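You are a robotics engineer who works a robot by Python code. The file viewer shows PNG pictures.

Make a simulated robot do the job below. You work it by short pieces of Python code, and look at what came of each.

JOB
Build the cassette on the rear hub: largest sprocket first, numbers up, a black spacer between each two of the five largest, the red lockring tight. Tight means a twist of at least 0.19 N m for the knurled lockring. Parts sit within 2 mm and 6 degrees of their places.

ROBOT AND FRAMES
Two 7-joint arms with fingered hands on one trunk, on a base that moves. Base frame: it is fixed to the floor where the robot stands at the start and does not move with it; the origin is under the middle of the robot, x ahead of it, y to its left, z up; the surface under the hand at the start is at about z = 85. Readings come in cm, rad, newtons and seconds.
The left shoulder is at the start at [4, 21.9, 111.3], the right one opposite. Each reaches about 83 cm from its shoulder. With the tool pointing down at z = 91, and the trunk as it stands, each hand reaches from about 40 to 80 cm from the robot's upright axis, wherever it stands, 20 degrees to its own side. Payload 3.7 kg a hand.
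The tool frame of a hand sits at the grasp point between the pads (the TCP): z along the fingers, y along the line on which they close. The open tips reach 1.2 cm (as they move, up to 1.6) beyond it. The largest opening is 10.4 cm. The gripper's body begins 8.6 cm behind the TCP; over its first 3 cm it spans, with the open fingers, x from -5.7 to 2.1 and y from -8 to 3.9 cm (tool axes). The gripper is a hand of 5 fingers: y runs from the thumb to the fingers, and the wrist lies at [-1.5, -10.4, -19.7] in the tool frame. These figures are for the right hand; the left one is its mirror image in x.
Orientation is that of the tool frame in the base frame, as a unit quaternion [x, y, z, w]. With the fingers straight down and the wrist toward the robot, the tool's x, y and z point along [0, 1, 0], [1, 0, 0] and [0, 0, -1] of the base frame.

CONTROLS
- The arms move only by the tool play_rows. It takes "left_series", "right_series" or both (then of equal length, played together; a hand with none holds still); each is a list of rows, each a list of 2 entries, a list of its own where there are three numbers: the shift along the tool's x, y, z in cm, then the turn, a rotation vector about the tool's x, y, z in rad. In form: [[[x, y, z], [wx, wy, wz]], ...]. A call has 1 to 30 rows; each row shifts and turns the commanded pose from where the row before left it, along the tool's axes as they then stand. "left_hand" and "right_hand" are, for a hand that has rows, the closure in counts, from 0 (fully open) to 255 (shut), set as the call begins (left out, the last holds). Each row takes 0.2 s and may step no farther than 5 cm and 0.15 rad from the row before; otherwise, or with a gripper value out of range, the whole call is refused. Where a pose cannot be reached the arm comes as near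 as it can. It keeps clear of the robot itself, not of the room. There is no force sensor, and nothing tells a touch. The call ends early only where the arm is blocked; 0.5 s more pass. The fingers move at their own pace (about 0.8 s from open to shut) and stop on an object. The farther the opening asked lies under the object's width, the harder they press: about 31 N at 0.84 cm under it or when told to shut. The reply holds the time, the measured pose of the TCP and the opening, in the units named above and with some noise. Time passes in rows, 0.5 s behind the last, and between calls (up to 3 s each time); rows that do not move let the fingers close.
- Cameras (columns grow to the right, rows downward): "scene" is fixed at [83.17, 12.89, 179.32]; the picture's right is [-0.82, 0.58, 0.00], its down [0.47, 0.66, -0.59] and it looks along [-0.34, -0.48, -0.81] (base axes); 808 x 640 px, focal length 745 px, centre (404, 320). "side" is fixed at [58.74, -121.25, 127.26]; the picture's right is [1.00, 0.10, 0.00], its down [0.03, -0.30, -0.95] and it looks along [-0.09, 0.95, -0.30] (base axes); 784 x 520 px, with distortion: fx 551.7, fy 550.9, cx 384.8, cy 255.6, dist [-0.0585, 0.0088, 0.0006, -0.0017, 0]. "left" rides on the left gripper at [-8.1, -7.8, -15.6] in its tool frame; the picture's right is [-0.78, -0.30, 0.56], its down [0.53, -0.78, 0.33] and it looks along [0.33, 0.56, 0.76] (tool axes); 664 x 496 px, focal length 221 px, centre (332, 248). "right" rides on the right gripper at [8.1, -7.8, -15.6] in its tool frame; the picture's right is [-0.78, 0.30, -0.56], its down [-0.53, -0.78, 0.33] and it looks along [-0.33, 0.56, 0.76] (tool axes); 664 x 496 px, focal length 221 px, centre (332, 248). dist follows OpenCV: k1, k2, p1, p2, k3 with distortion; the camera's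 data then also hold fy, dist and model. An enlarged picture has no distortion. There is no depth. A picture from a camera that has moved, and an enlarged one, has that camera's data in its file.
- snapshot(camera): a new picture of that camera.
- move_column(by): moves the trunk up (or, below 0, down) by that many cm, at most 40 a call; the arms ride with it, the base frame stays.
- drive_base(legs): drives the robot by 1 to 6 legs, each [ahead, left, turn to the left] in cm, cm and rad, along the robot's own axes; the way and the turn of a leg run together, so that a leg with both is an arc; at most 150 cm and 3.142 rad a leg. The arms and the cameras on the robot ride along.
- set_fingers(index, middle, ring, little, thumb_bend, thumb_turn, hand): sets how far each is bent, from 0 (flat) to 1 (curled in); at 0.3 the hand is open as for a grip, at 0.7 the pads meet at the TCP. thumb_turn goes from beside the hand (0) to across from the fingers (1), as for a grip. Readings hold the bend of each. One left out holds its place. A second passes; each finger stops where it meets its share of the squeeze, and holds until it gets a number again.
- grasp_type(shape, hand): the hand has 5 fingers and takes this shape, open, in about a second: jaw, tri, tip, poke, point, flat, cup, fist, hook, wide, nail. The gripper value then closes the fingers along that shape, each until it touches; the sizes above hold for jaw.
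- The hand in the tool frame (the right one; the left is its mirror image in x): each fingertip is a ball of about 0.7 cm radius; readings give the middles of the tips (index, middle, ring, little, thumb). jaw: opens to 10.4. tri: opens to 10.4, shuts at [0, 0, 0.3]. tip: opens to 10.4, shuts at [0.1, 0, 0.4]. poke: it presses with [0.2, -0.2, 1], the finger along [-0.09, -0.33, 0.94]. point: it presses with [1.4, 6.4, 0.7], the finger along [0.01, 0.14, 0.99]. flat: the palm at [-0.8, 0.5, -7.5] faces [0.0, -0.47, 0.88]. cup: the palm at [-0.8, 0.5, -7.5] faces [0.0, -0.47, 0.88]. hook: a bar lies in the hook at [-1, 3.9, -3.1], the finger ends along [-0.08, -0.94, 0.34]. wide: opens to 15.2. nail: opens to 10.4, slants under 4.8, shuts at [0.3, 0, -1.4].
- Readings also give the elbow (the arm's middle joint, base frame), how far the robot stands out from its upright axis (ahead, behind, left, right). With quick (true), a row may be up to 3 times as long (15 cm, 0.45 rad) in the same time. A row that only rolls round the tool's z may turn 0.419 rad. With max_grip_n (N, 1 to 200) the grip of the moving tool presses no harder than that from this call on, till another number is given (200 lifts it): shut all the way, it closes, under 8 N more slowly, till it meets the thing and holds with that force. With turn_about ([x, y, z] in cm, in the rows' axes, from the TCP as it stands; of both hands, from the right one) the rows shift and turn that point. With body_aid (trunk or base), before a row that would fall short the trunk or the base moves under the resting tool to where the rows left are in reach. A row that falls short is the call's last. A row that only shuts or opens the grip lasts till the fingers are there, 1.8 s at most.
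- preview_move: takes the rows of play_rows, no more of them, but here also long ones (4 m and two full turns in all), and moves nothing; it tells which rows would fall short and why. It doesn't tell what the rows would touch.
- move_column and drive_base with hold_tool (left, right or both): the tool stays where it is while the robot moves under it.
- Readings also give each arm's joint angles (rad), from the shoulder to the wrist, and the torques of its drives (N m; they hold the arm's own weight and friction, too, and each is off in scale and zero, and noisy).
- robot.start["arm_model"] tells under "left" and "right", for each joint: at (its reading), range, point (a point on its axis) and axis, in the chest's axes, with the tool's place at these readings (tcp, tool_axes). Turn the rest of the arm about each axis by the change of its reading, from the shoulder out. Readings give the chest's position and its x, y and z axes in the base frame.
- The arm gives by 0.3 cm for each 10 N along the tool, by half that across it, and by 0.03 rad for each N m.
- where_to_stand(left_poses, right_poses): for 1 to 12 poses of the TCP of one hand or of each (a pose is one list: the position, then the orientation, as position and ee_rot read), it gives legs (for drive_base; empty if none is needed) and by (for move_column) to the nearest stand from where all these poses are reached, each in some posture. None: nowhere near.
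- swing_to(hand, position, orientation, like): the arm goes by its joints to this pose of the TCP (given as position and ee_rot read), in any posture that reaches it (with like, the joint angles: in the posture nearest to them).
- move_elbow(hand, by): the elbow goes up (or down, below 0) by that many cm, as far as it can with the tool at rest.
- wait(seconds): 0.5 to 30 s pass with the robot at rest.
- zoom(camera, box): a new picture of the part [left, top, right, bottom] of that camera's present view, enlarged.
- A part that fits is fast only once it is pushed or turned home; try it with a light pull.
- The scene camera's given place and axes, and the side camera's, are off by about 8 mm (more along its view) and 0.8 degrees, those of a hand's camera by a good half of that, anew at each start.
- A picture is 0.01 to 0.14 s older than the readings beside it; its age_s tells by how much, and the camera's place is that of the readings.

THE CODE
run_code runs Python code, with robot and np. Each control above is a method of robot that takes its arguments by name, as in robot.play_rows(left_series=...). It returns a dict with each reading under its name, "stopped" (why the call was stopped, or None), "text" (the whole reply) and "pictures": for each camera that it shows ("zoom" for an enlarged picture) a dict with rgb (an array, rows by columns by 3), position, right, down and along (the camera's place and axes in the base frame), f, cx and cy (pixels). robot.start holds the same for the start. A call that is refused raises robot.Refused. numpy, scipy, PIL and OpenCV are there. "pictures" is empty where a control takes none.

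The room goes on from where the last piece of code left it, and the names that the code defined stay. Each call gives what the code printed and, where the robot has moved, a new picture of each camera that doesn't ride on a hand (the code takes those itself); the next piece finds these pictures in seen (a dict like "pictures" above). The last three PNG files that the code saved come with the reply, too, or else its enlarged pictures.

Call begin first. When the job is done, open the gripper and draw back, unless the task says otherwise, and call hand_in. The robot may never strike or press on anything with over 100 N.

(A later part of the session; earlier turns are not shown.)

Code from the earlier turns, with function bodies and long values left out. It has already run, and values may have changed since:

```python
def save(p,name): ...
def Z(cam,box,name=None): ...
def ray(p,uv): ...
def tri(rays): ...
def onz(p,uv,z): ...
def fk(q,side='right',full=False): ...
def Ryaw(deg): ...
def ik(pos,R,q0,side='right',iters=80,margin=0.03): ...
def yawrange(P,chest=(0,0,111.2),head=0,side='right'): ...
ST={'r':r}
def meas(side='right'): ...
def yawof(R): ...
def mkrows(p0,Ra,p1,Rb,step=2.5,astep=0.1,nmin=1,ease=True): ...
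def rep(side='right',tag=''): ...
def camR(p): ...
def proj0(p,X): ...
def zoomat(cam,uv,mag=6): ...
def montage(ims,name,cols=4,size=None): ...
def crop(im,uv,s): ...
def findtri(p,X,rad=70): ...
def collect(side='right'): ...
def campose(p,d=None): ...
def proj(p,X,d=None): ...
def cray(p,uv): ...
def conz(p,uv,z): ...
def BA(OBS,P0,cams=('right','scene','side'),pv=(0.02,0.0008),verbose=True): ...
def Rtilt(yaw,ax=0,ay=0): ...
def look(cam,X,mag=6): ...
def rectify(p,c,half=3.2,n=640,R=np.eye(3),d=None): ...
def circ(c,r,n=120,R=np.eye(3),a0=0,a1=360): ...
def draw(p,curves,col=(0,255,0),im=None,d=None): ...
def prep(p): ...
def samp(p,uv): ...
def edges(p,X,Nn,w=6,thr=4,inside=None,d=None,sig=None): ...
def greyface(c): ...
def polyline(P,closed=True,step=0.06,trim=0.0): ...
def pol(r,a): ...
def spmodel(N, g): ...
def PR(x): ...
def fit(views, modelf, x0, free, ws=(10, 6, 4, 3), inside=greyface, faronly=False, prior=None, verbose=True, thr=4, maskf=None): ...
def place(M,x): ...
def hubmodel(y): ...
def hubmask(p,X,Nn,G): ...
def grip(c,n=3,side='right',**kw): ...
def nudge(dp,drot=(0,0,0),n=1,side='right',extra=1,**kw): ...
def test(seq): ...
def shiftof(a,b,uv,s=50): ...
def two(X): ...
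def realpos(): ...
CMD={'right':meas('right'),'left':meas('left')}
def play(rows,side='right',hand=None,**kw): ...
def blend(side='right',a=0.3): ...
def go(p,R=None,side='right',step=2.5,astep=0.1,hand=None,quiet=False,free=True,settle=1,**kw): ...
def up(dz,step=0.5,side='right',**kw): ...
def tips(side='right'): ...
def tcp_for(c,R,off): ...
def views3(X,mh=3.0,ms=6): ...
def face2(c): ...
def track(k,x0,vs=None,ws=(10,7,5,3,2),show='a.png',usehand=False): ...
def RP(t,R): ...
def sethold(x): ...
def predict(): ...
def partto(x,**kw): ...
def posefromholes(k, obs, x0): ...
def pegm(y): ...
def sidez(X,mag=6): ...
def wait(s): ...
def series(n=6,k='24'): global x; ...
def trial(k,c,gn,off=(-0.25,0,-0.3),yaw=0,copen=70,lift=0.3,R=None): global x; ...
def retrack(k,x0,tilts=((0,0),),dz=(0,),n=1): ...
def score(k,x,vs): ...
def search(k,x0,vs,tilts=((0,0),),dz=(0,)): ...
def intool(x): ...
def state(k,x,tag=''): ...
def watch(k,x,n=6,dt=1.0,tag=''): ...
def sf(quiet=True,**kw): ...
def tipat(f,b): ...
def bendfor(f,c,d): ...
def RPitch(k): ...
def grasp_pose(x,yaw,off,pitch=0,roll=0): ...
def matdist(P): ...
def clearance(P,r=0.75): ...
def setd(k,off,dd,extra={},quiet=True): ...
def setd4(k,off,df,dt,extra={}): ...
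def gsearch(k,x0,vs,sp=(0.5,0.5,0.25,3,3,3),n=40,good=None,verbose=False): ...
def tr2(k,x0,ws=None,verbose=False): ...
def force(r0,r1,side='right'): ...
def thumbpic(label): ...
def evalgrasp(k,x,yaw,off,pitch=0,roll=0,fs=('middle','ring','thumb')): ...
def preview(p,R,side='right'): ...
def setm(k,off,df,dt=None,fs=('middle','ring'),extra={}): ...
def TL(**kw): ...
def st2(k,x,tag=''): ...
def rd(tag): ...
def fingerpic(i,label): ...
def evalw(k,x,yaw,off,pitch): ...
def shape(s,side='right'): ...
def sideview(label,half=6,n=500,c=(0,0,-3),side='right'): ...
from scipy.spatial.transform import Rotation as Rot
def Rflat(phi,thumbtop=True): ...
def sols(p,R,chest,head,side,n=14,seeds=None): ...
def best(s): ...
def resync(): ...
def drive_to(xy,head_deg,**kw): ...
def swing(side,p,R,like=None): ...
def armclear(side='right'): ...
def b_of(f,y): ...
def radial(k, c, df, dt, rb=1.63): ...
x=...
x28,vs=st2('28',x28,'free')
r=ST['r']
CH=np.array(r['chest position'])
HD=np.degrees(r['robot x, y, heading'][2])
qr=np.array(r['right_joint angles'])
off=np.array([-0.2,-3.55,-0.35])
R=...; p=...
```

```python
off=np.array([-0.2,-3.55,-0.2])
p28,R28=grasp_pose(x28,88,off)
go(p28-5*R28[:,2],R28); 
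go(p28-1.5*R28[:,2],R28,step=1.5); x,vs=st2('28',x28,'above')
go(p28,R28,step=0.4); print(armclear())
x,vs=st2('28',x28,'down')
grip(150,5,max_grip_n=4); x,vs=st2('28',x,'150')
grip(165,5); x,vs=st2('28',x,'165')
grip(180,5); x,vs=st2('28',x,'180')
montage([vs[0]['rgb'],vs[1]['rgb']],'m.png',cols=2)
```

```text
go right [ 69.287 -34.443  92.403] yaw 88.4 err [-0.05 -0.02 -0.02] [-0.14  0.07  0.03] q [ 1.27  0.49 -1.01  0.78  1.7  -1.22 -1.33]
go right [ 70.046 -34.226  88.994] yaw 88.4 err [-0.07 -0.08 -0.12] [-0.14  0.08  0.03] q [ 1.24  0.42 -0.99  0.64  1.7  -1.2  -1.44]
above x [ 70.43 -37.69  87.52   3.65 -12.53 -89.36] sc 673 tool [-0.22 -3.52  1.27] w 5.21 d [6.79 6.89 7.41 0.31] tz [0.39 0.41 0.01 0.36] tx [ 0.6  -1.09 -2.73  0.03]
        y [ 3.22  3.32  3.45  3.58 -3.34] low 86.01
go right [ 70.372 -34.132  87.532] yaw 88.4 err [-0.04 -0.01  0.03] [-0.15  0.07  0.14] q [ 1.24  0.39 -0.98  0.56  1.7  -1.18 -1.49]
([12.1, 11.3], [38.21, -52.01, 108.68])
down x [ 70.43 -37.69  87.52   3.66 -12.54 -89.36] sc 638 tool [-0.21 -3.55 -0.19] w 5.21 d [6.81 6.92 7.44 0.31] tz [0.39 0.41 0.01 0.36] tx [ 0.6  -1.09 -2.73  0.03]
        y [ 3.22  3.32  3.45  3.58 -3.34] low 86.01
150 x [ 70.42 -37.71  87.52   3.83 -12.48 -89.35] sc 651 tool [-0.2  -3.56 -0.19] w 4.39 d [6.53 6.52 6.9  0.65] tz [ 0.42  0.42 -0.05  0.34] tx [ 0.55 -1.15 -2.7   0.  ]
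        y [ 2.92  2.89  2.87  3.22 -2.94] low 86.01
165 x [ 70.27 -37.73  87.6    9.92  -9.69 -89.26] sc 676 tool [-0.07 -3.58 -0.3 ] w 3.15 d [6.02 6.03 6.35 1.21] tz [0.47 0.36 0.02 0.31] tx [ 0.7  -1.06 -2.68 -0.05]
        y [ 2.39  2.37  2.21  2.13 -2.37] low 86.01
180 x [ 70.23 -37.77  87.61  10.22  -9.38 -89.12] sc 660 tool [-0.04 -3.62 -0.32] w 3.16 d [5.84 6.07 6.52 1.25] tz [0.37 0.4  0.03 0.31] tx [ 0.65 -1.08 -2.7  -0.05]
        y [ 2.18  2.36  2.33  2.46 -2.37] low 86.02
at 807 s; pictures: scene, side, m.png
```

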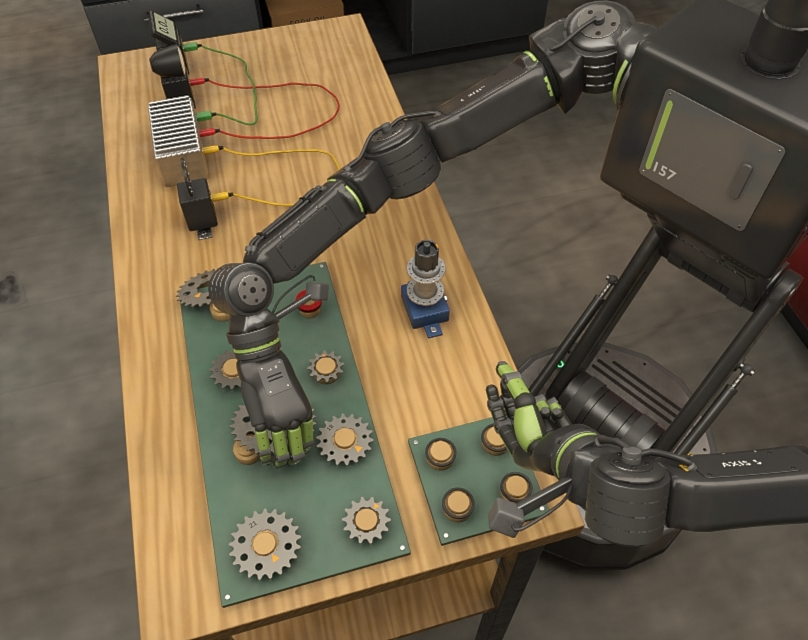

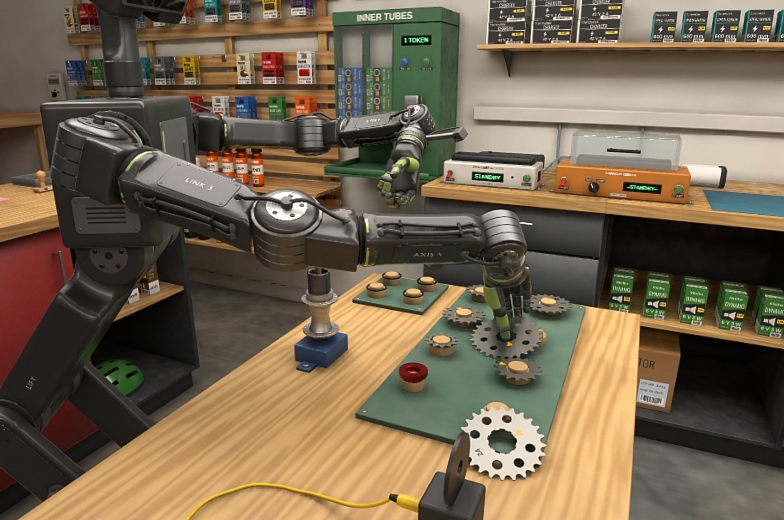

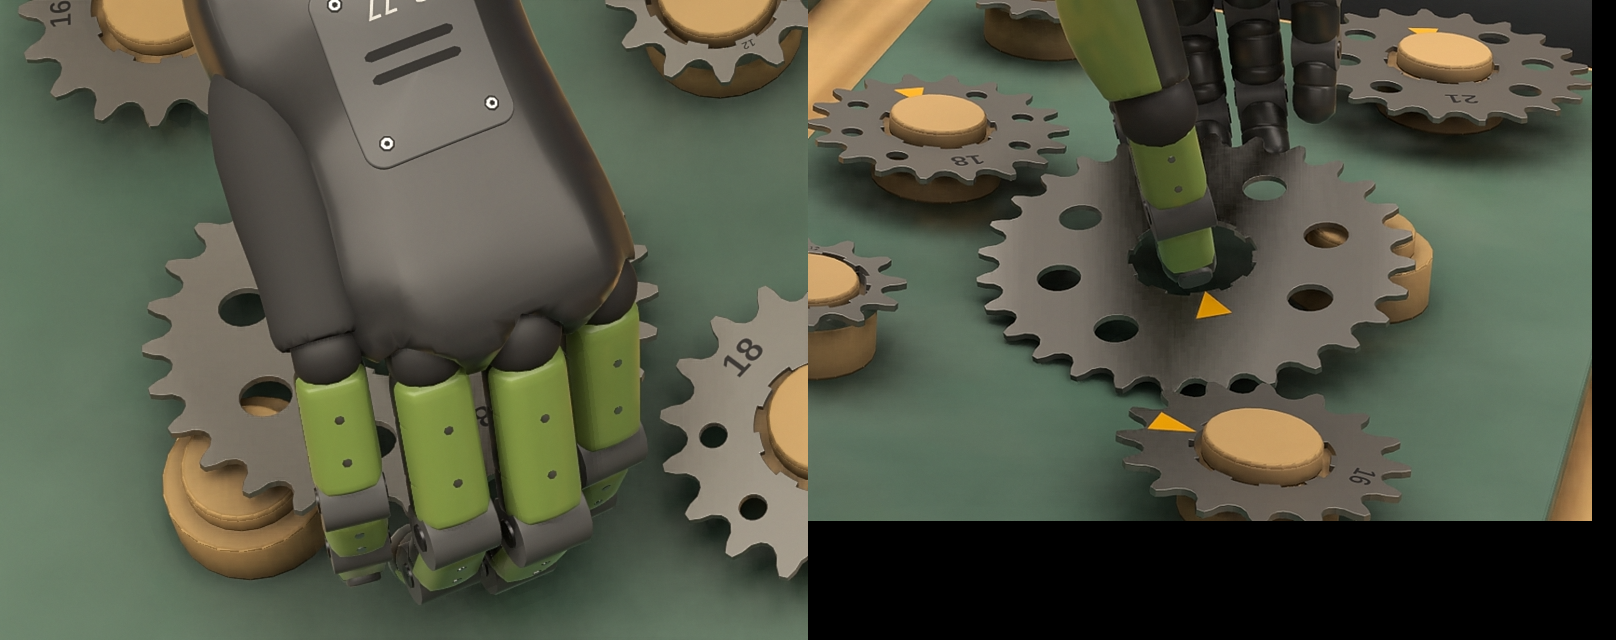

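```python
def tiltof(x):
    n=PR(x)[1][:,2]; return np.degrees(np.arccos(n[2])), np.degrees(np.arctan2(-n[1],-n[0]))
def flipstep(k,x,dz,az,frac=0.5,Rr=5.85):
    th,_=tiltof(x); t,Rd=PR(x)
    y=np.array([np.cos(np.radians(az)),np.sin(np.radians(az)),0]); 
    d=np.array([0,0,dz])-y*min(np.tan(np.radians(th+2)),2.0)*dz*frac
    p,R=CMD['right']; go(p+d,R,step=0.2,quiet=True)
    s=min(np.sin(np.radians(th))+0.9*dz/Rr,1); dth=np.arcsin(s)-np.radians(th)
    ax=np.cross(y,[0,0,1.])
    xn=RP(t+d*np.array([1,1,.9]),Rot.from_rotvec(ax*dth).as_matrix()@Rd)
    xn,vs=st2(k,xn,'flip'); print('      tilt',np.round(tiltof(xn),1))
    return xn,vs
grip(255,3,max_grip_n=4); x,vs=st2('28',x,'255')
ims=[]
for i in range(4):
    x,vs=flipstep('28',x,0.45,80); ims.append(vs[1]['rgb'])
montage(ims,'m.png',cols=2)
```

```text
255 x [ 70.08 -37.76  87.65  11.89  -8.15 -90.12] sc 666 tool [ 0.1  -3.61 -0.39] w 2.42 d [5.82 5.28 6.33 1.51] tz [0.44 0.36 0.05 0.26] tx [ 0.64 -1.17 -2.7   0.09]
        y [ 2.18  1.51  2.06  1.51 -2.1 ] low 86.00
flip x [ 70.05 -37.64  87.98  17.34  -4.3  -89.65] sc 666 tool [ 0.13 -3.42 -0.33] w 2.24 d [5.29 4.83 5.86 1.41] tz [0.37 0.46 0.06 0.28] tx [ 0.58 -1.08 -2.7   0.11]
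        y [ 1.85  1.26  1.71  1.28 -2.01] low 85.99
      tilt [17.9 76.1]
flip x [ 70.04 -37.53  88.44  22.49  -1.08 -88.82] sc 644 tool [ 0.14 -3.23 -0.26] w 1.97 d [5.   4.49 5.58 1.44] tz [0.39 0.28 0.01 0.27] tx [ 0.58 -1.09 -2.74  0.05]
        y [ 1.76  1.09  1.55  1.16 -1.79] low 85.99
      tilt [22.5 87.3]
flip x [ 70.   -37.48  88.84  26.84   2.24 -88.99] sc 630 tool [ 0.18 -3.09 -0.21] w 1.97 d [4.72 4.27 5.37 1.41] tz [0.31 0.26 0.   0.19] tx [ 0.46 -1.01 -2.69 -0.07]
        y [ 1.62  1.01  1.45  1.26 -1.7 ] low 85.98
      tilt [26.9 94.8]
flip x [ 69.92 -37.43  89.11  29.79   4.68 -88.88] sc 647 tool [ 0.27 -2.93 -0.09] w 1.81 d [4.56 4.14 5.37 1.32] tz [0.31 0.4  0.   0.21] tx [ 0.46 -1.08 -2.69  0.15]
        y [ 1.62  0.98  1.54  1.08 -1.62] low 85.96
      tilt [30.2 98.9]
at 813 s; pictures: scene, side, m.png
```

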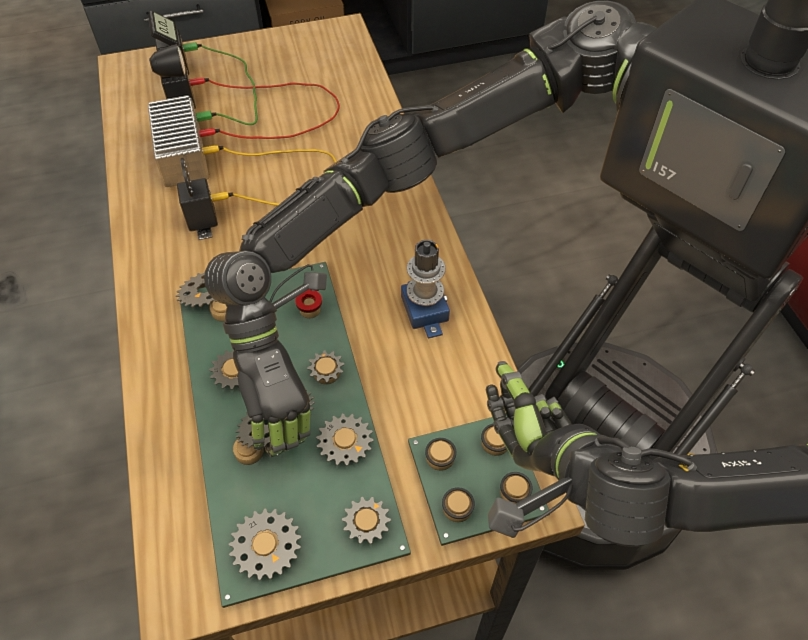

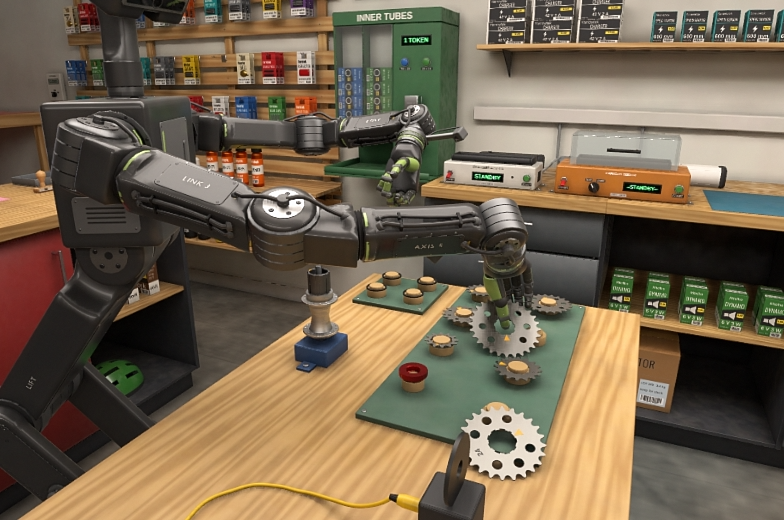

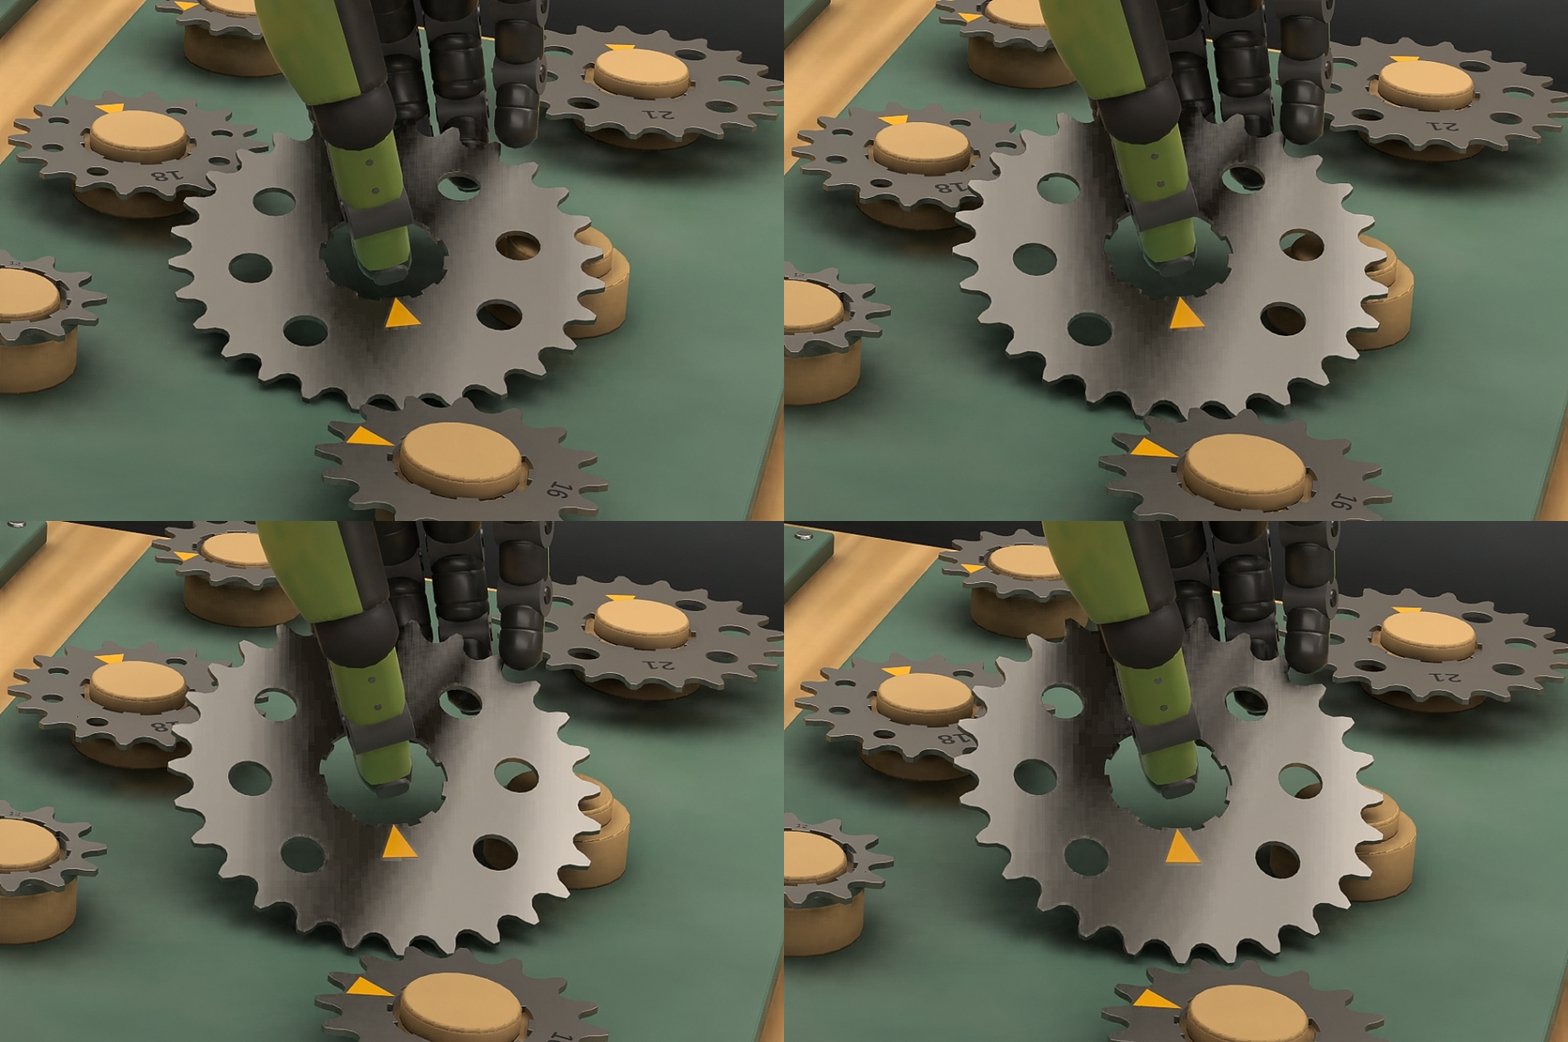

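```python
def tipsindisc(x,side='right'):
    p,R=meas(side)[:2]; t,Rd=PR(x); W=p+np.array(ST['r'][side+'_fingertips'])@R.T; D=(W-t)@Rd
    print('      tips r',np.round(np.hypot(D[:,0],D[:,1]),2),'n',np.round(D[:,2]+0.09,2),'normal in tool',np.round(R.T@Rd[:,2],2))
    return D
tipsindisc(x); ims=[]
for i in range(2):
    x,vs=flipstep('28',x,0.4,90); D=tipsindisc(x); ims+= [vs[0]['rgb'],vs[1]['rgb']]
    if D[4,2]>0.1: break
montage(ims,'m.png',cols=2)
```

```text
tips r [3.87 3.76 5.21 6.17 1.06] n [-2.38 -1.74 -1.19  0.62 -0.79] normal in tool [-0.28 -0.44 -0.86]
flip x [ 69.89 -37.55  89.41  33.14   5.43 -88.91] sc 658 tool [ 0.33 -2.9   0.01] w 1.65 d [4.38 4.09 5.37 1.41] tz [0.31 0.49 0.   0.16] tx [ 0.59 -1.14 -2.69  0.04]
        y [ 1.47  0.91  1.54  1.05 -1.52] low 85.96
      tilt [33.6 99.3]
      tips r [3.6  3.65 5.19 6.11 1.19] n [-2.31 -1.69 -1.15  0.61 -0.57] normal in tool [-0.29 -0.49 -0.83]
flip x [ 69.88 -37.55  89.89  37.07   7.27 -89.39] sc 479 tool [ 0.37 -2.76 -0.07] w 1.61 d [4.24 3.97 5.27 1.48] tz [0.31 0.49 0.   0.17] tx [ 0.59 -1.14 -2.69  0.12]
        y [ 1.47  0.91  1.54  1.32 -1.3 ] low 86.09
      tilt [ 37.8 101.1]
      tips r [3.3  3.52 5.11 6.36 1.21] n [-2.56 -1.86 -1.34  0.19 -0.8 ] normal in tool [-0.31 -0.54 -0.78]
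at 816 s; pictures: scene, side, m.png
```

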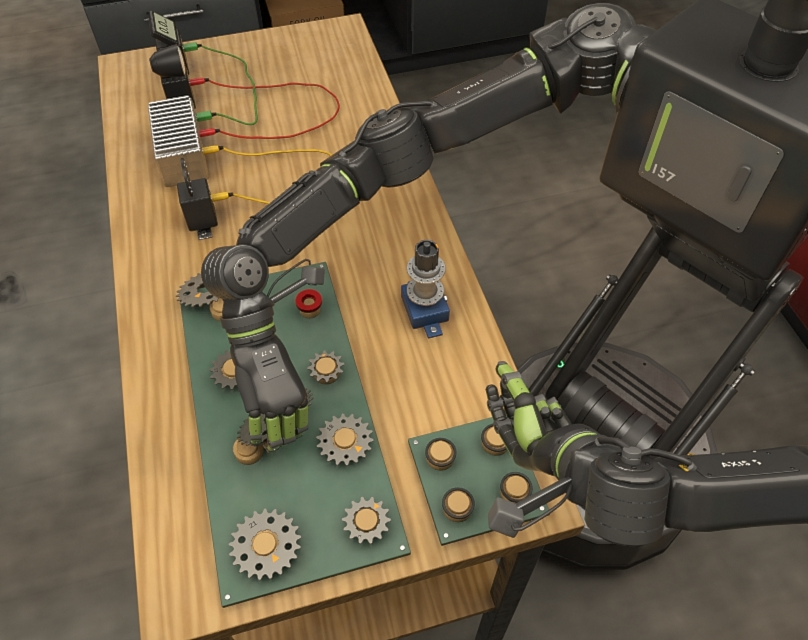

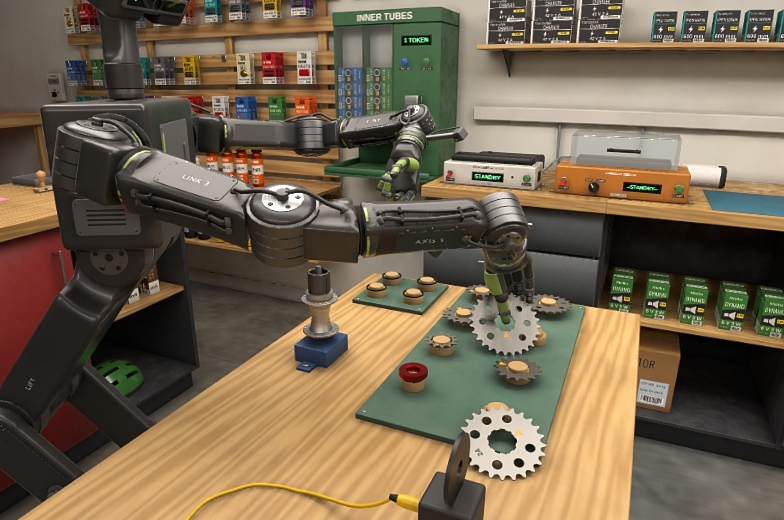

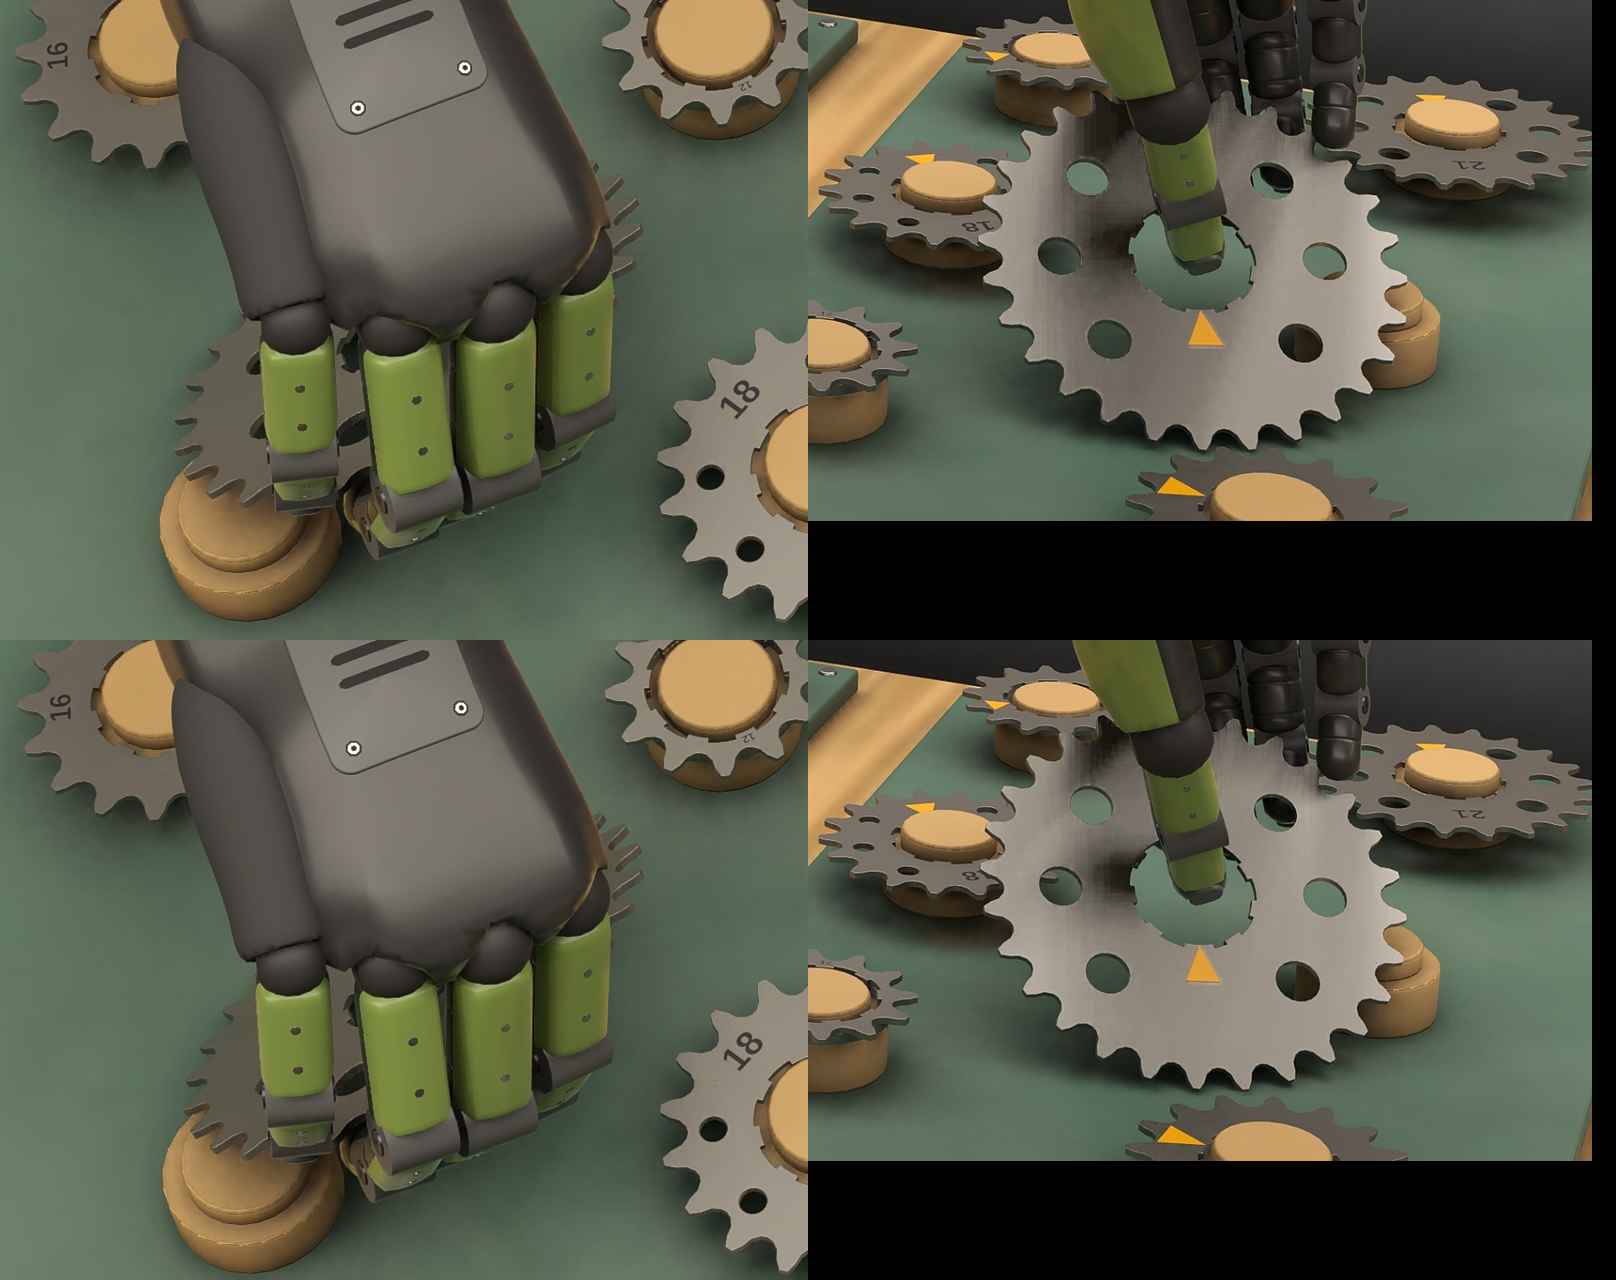

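```python
ims=[]
for i in range(4):
    x,vs=flipstep('28',x,0.4,92,frac=0.35); D=tipsindisc(x); ims+= [vs[1]['rgb']]
    if D[4,2]+0.09>-0.25: break
montage(ims,'m.png',cols=2)
```

```text
flip x [ 69.8  -37.6   90.17  39.63   7.43 -90.09] sc 430 tool [ 0.51 -2.69  0.05] w 1.62 d [4.16 3.78 5.3  1.37] tz [0.31 0.37 0.   0.19] tx [ 0.59 -1.05 -2.69  0.09]
        y [ 1.47  0.76  1.54  1.32 -1.38] low 86.16
      tilt [ 40.3 100.6]
      tips r [3.27 3.41 5.16 6.46 1.22] n [-2.48 -1.61 -1.29  0.23 -0.58] normal in tool [-0.31 -0.58 -0.76]
flip x [ 69.75 -37.58  90.39  42.86   7.22 -89.79] sc 442 tool [ 0.61 -2.59  0.25] w 1.62 d [4.06 3.74 5.29 1.32] tz [0.31 0.37 0.   0.19] tx [ 0.59 -1.05 -2.69  0.09]
        y [ 1.47  0.76  1.54  1.32 -1.38] low 86.14
      tilt [43.5 99.6]
      tips r [3.24 3.42 5.17 6.53 1.29] n [-2.5  -1.61 -1.35  0.12 -0.48] normal in tool [-0.3  -0.63 -0.72]
flip x [ 69.77 -37.4   90.51  45.86   5.65 -90.44] sc 486 tool [ 0.62 -2.25  0.51] w 1.62 d [3.72 3.44 5.03 1.02] tz [0.31 0.37 0.   0.19] tx [ 0.59 -1.05 -2.69  0.09]
        y [ 1.47  0.76  1.54  1.32 -1.38] low 86.06
      tilt [46.2 97. ]
      tips r [2.75 2.94 4.72 6.16 0.87] n [-2.25 -1.38 -1.21  0.18 -0.13] normal in tool [-0.26 -0.67 -0.7 ]
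at 819 s; pictures: scene, side, m.png
```

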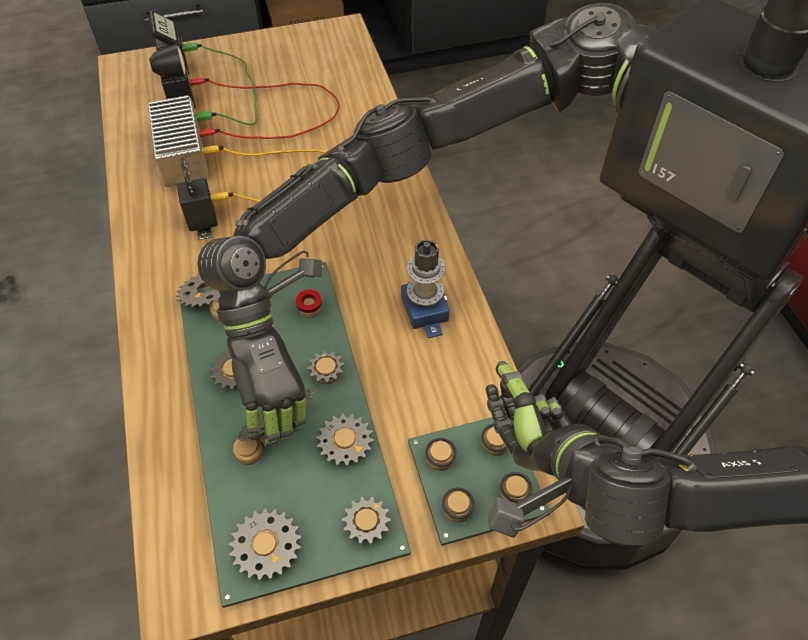

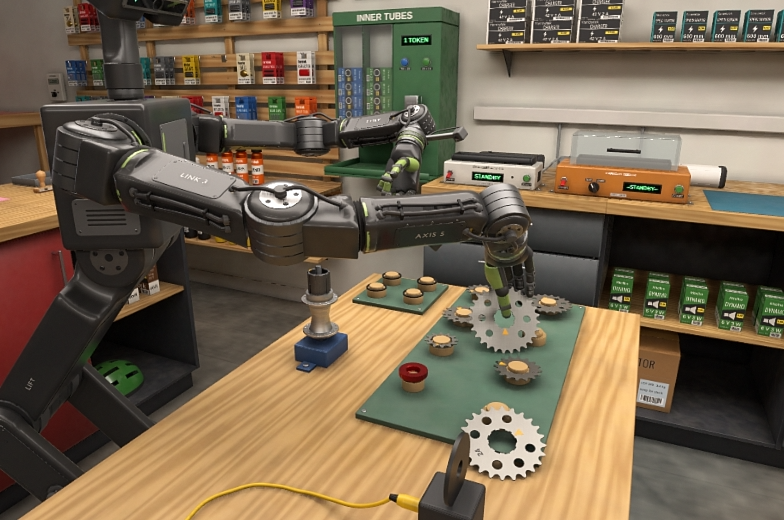

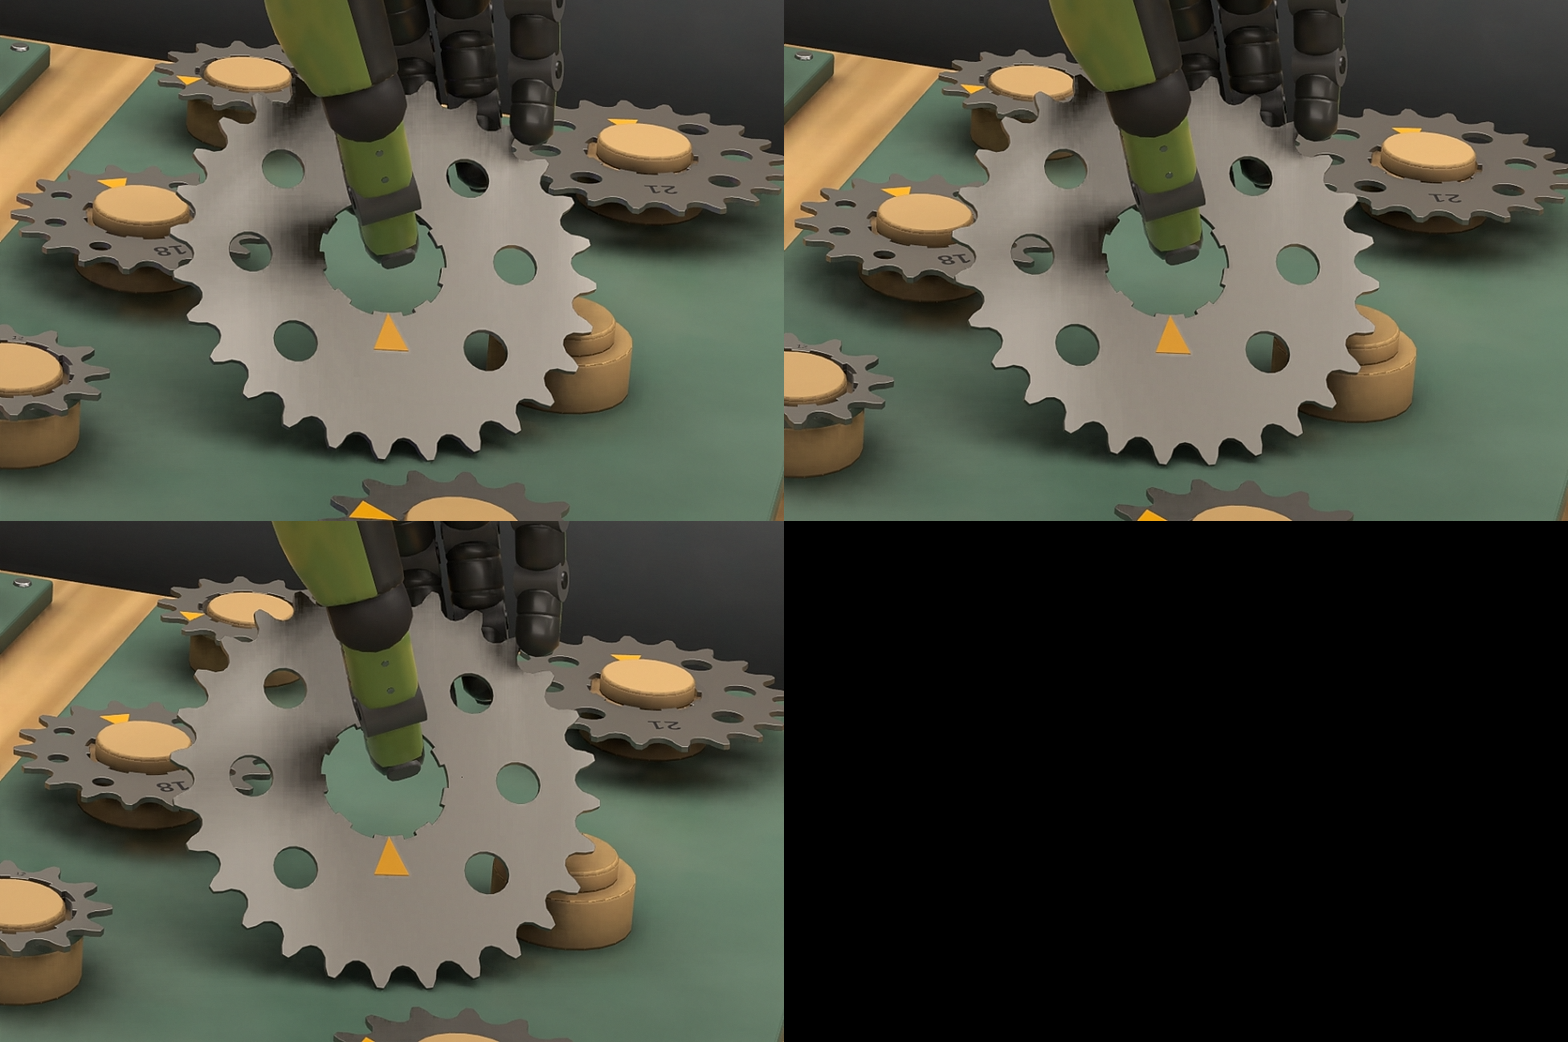

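```python
ims=[]
grip(255,4,max_grip_n=8); x,vs=st2('28',x,'8N'); D=tipsindisc(x); print(tiltof(x)); ims+= [vs[0]['rgb'],vs[1]['rgb']]
wait(1); x,vs=st2('28',x,'8N'); D=tipsindisc(x); print(tiltof(x)); ims+= [vs[0]['rgb'],vs[1]['rgb']]
montage(ims,'m.png',cols=2)
```

```text
8N x [ 69.76 -36.99  90.55  48.4    7.96 -91.98] sc 607 tool [ 0.64 -1.84  0.49] w 1.0 d [2.98 3.04 4.74 0.96] tz [0.29 0.34 0.   0.15] tx [ 0.6  -1.12 -2.69  0.1 ]
        y [ 1.14  0.64  1.54  1.33 -1.04] low 85.90
      tips r [2.15 2.69 4.51 6.02 0.87] n [-1.84 -1.02 -0.97  0.46 -0.08] normal in tool [-0.29 -0.7  -0.66]
(np.float64(49.05118810863414), np.float64(99.33821306542379))
8N x [ 69.75 -36.94  90.62  49.47  10.35 -91.13] sc 552 tool [ 0.63 -1.78  0.43] w 0.79 d [2.68 2.8  4.7  0.91] tz [0.3  0.3  0.   0.15] tx [ 0.51 -1.11 -2.69  0.1 ]
        y [ 0.9   0.41  1.54  1.43 -1.04] low 85.87
      tips r [1.86 2.5  4.45 6.05 0.78] n [-1.68 -0.82 -0.92  0.45 -0.08] normal in tool [-0.32 -0.71 -0.63]
(np.float64(50.5418879741595), np.float64(101.81583546978626))
at 821 s; pictures: scene, side, m.png
```

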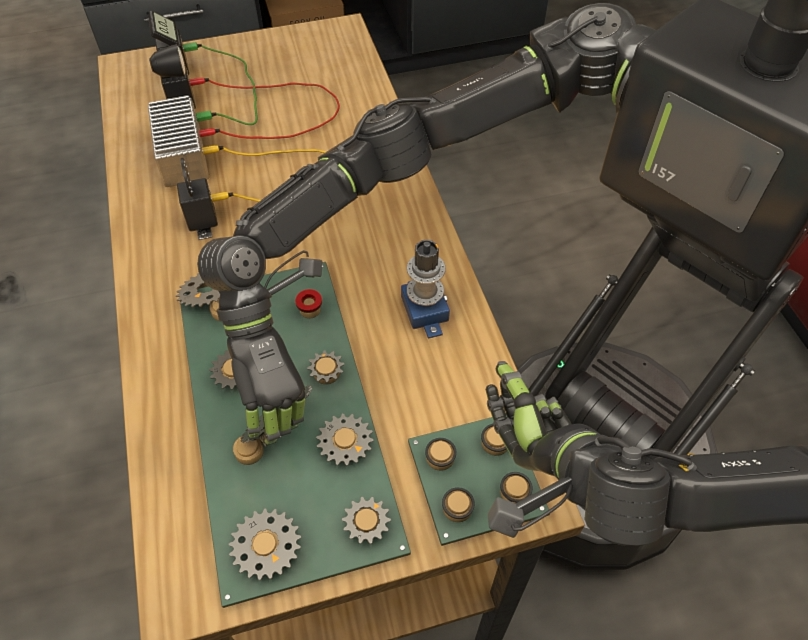

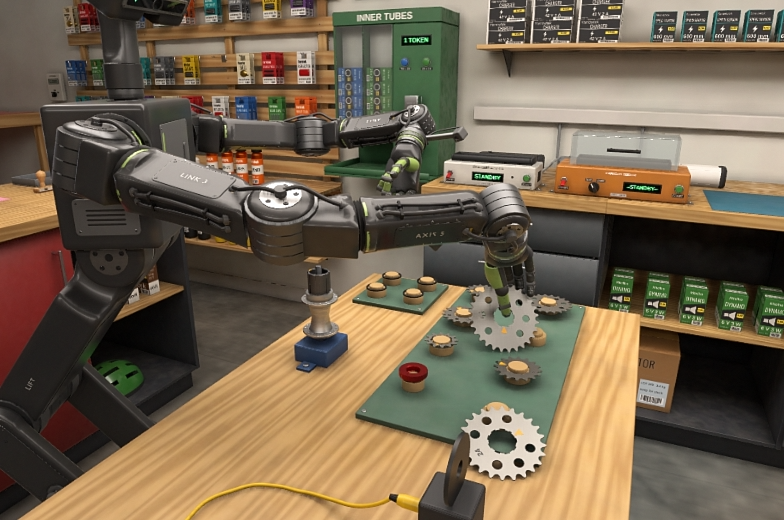

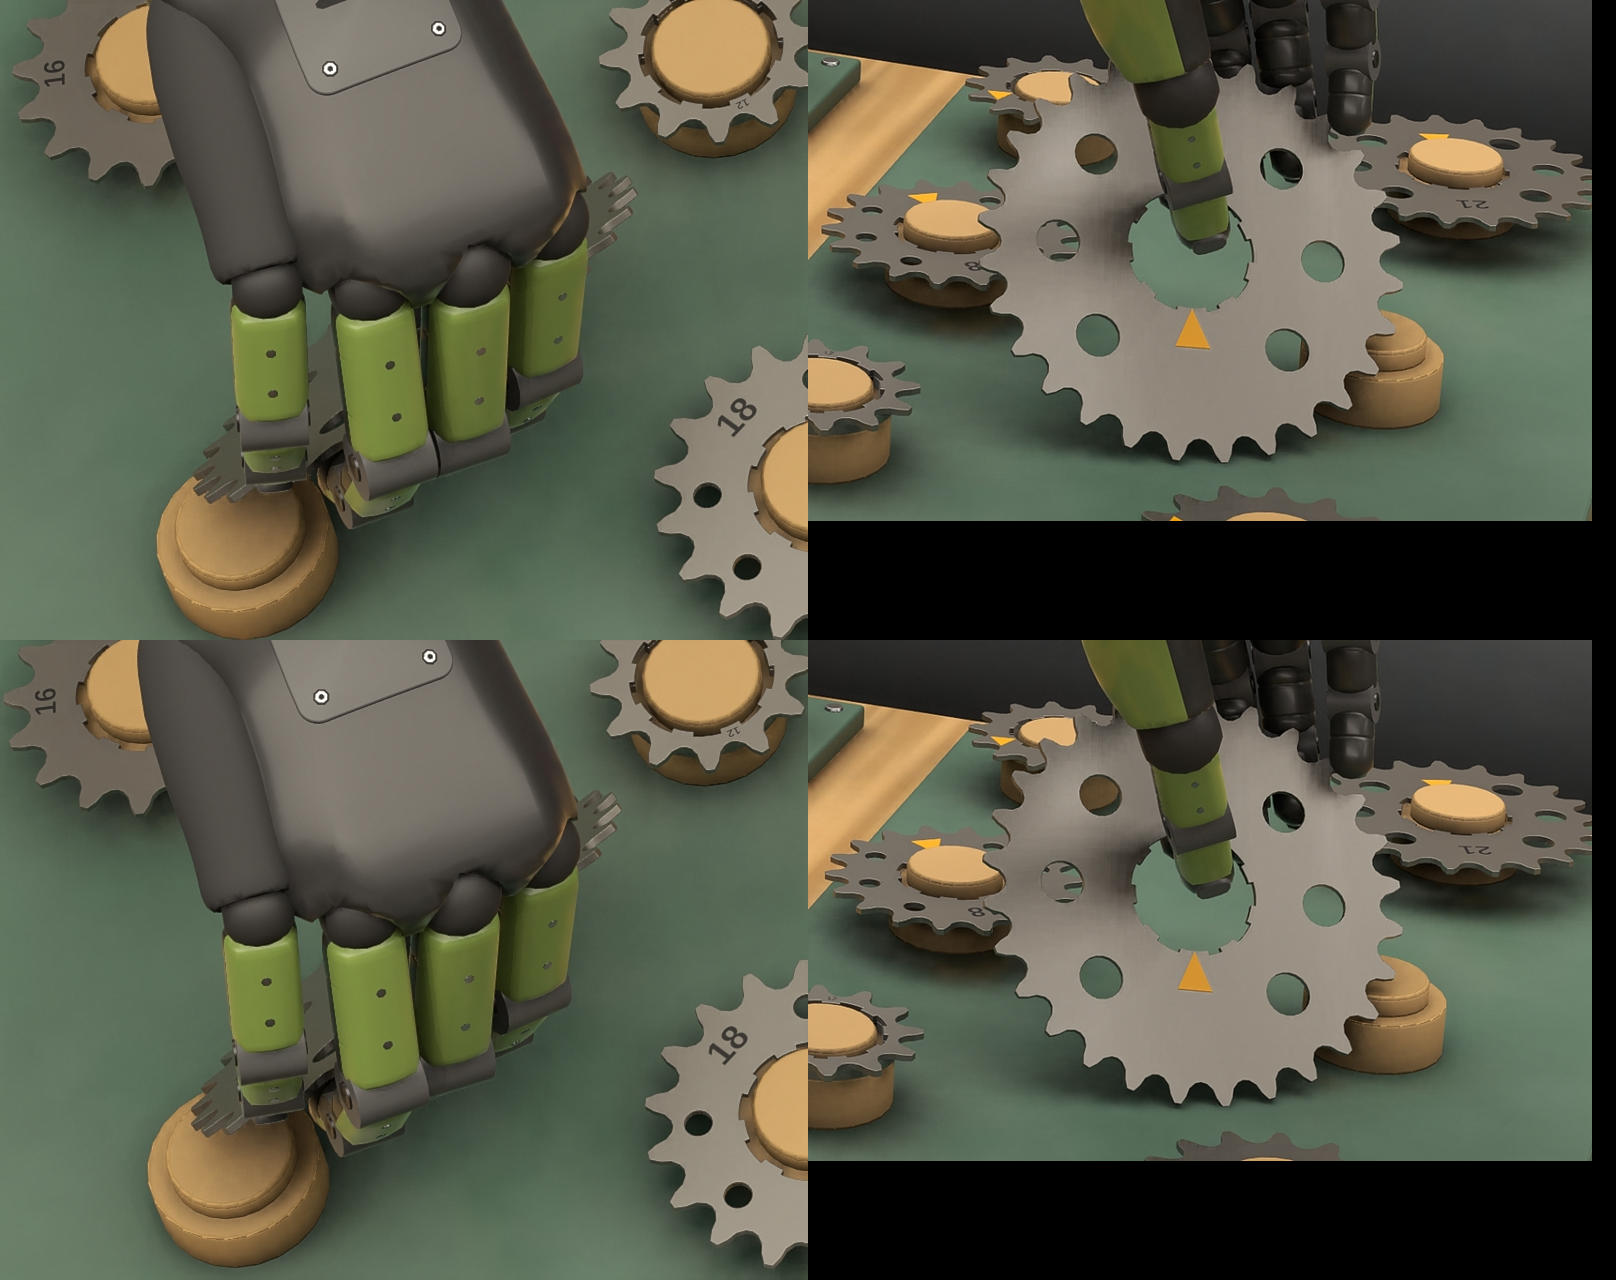

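```python
ims=[]
for i in range(4):
    x,vs=flipstep('28',x,0.3,85,frac=0.8); D=tipsindisc(x); ims+= [vs[1]['rgb']]
    if D[4,2]+0.09>0.3: break
montage(ims,'m.png',cols=2)
```

```text
flip x [ 69.7  -37.19  90.89  53.22  12.6  -90.53] sc 592 tool [ 0.67 -1.7   0.47] w 0.6 d [2.6  2.76 4.67 0.98] tz [0.26 0.31 0.   0.16] tx [ 0.58 -1.05 -2.69  0.08]
        y [ 0.9   0.46  1.54  1.46 -0.92] low 85.88
      tilt [ 54.7 103.3]
      tips r [1.88 2.59 4.57 6.13 0.99] n [-1.63 -0.77 -0.84  0.48 -0.04] normal in tool [-0.34 -0.75 -0.57]
flip x [ 69.79 -37.47  91.16  53.43  16.47 -87.81] sc 518 tool [ 0.61 -1.61  0.51] w 0.44 d [2.34 2.66 4.77 0.96] tz [0.31 0.31 0.04 0.17] tx [ 0.51 -1.05 -2.7   0.04]
        y [ 0.72  0.46  1.81  1.64 -0.84] low 86.08
      tilt [ 55.9 107.1]
      tips r [1.76 2.63 4.77 6.24 1.07] n [-1.46 -0.66 -0.87  0.58 -0.04] normal in tool [-0.39 -0.74 -0.54]
flip x [ 69.74 -37.75  91.46  53.03  17.34 -87.54] sc 565 tool [ 0.61 -1.53  0.54] w 0.43 d [2.26 2.59 4.71 0.9 ] tz [0.31 0.44 0.04 0.17] tx [ 0.51 -1.12 -2.7   0.04]
        y [ 0.72  0.39  1.81  1.64 -0.84] low 86.38
      tilt [ 55.8 108.1]
      tips r [1.74 2.51 4.66 6.12 1.  ] n [-1.44 -0.61 -0.8   0.67 -0.02] normal in tool [-0.41 -0.74 -0.54]
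flip x [ 69.69 -38.13  91.78  53.13  17.38 -87.55] sc 555 tool [ 0.64 -1.54  0.55] w 0.43 d [2.27 2.61 4.73 0.92] tz [0.31 0.44 0.04 0.17] tx [ 0.51 -1.12 -2.7   0.04]
        y [ 0.72  0.39  1.81  1.64 -0.84] low 86.70
      tilt [ 55.9 108.1]
      tips r [1.81 2.58 4.74 6.2  1.07] n [-1.37 -0.54 -0.74  0.73  0.05] normal in tool [-0.4  -0.74 -0.54]
at 826 s; pictures: scene, side, m.png
```

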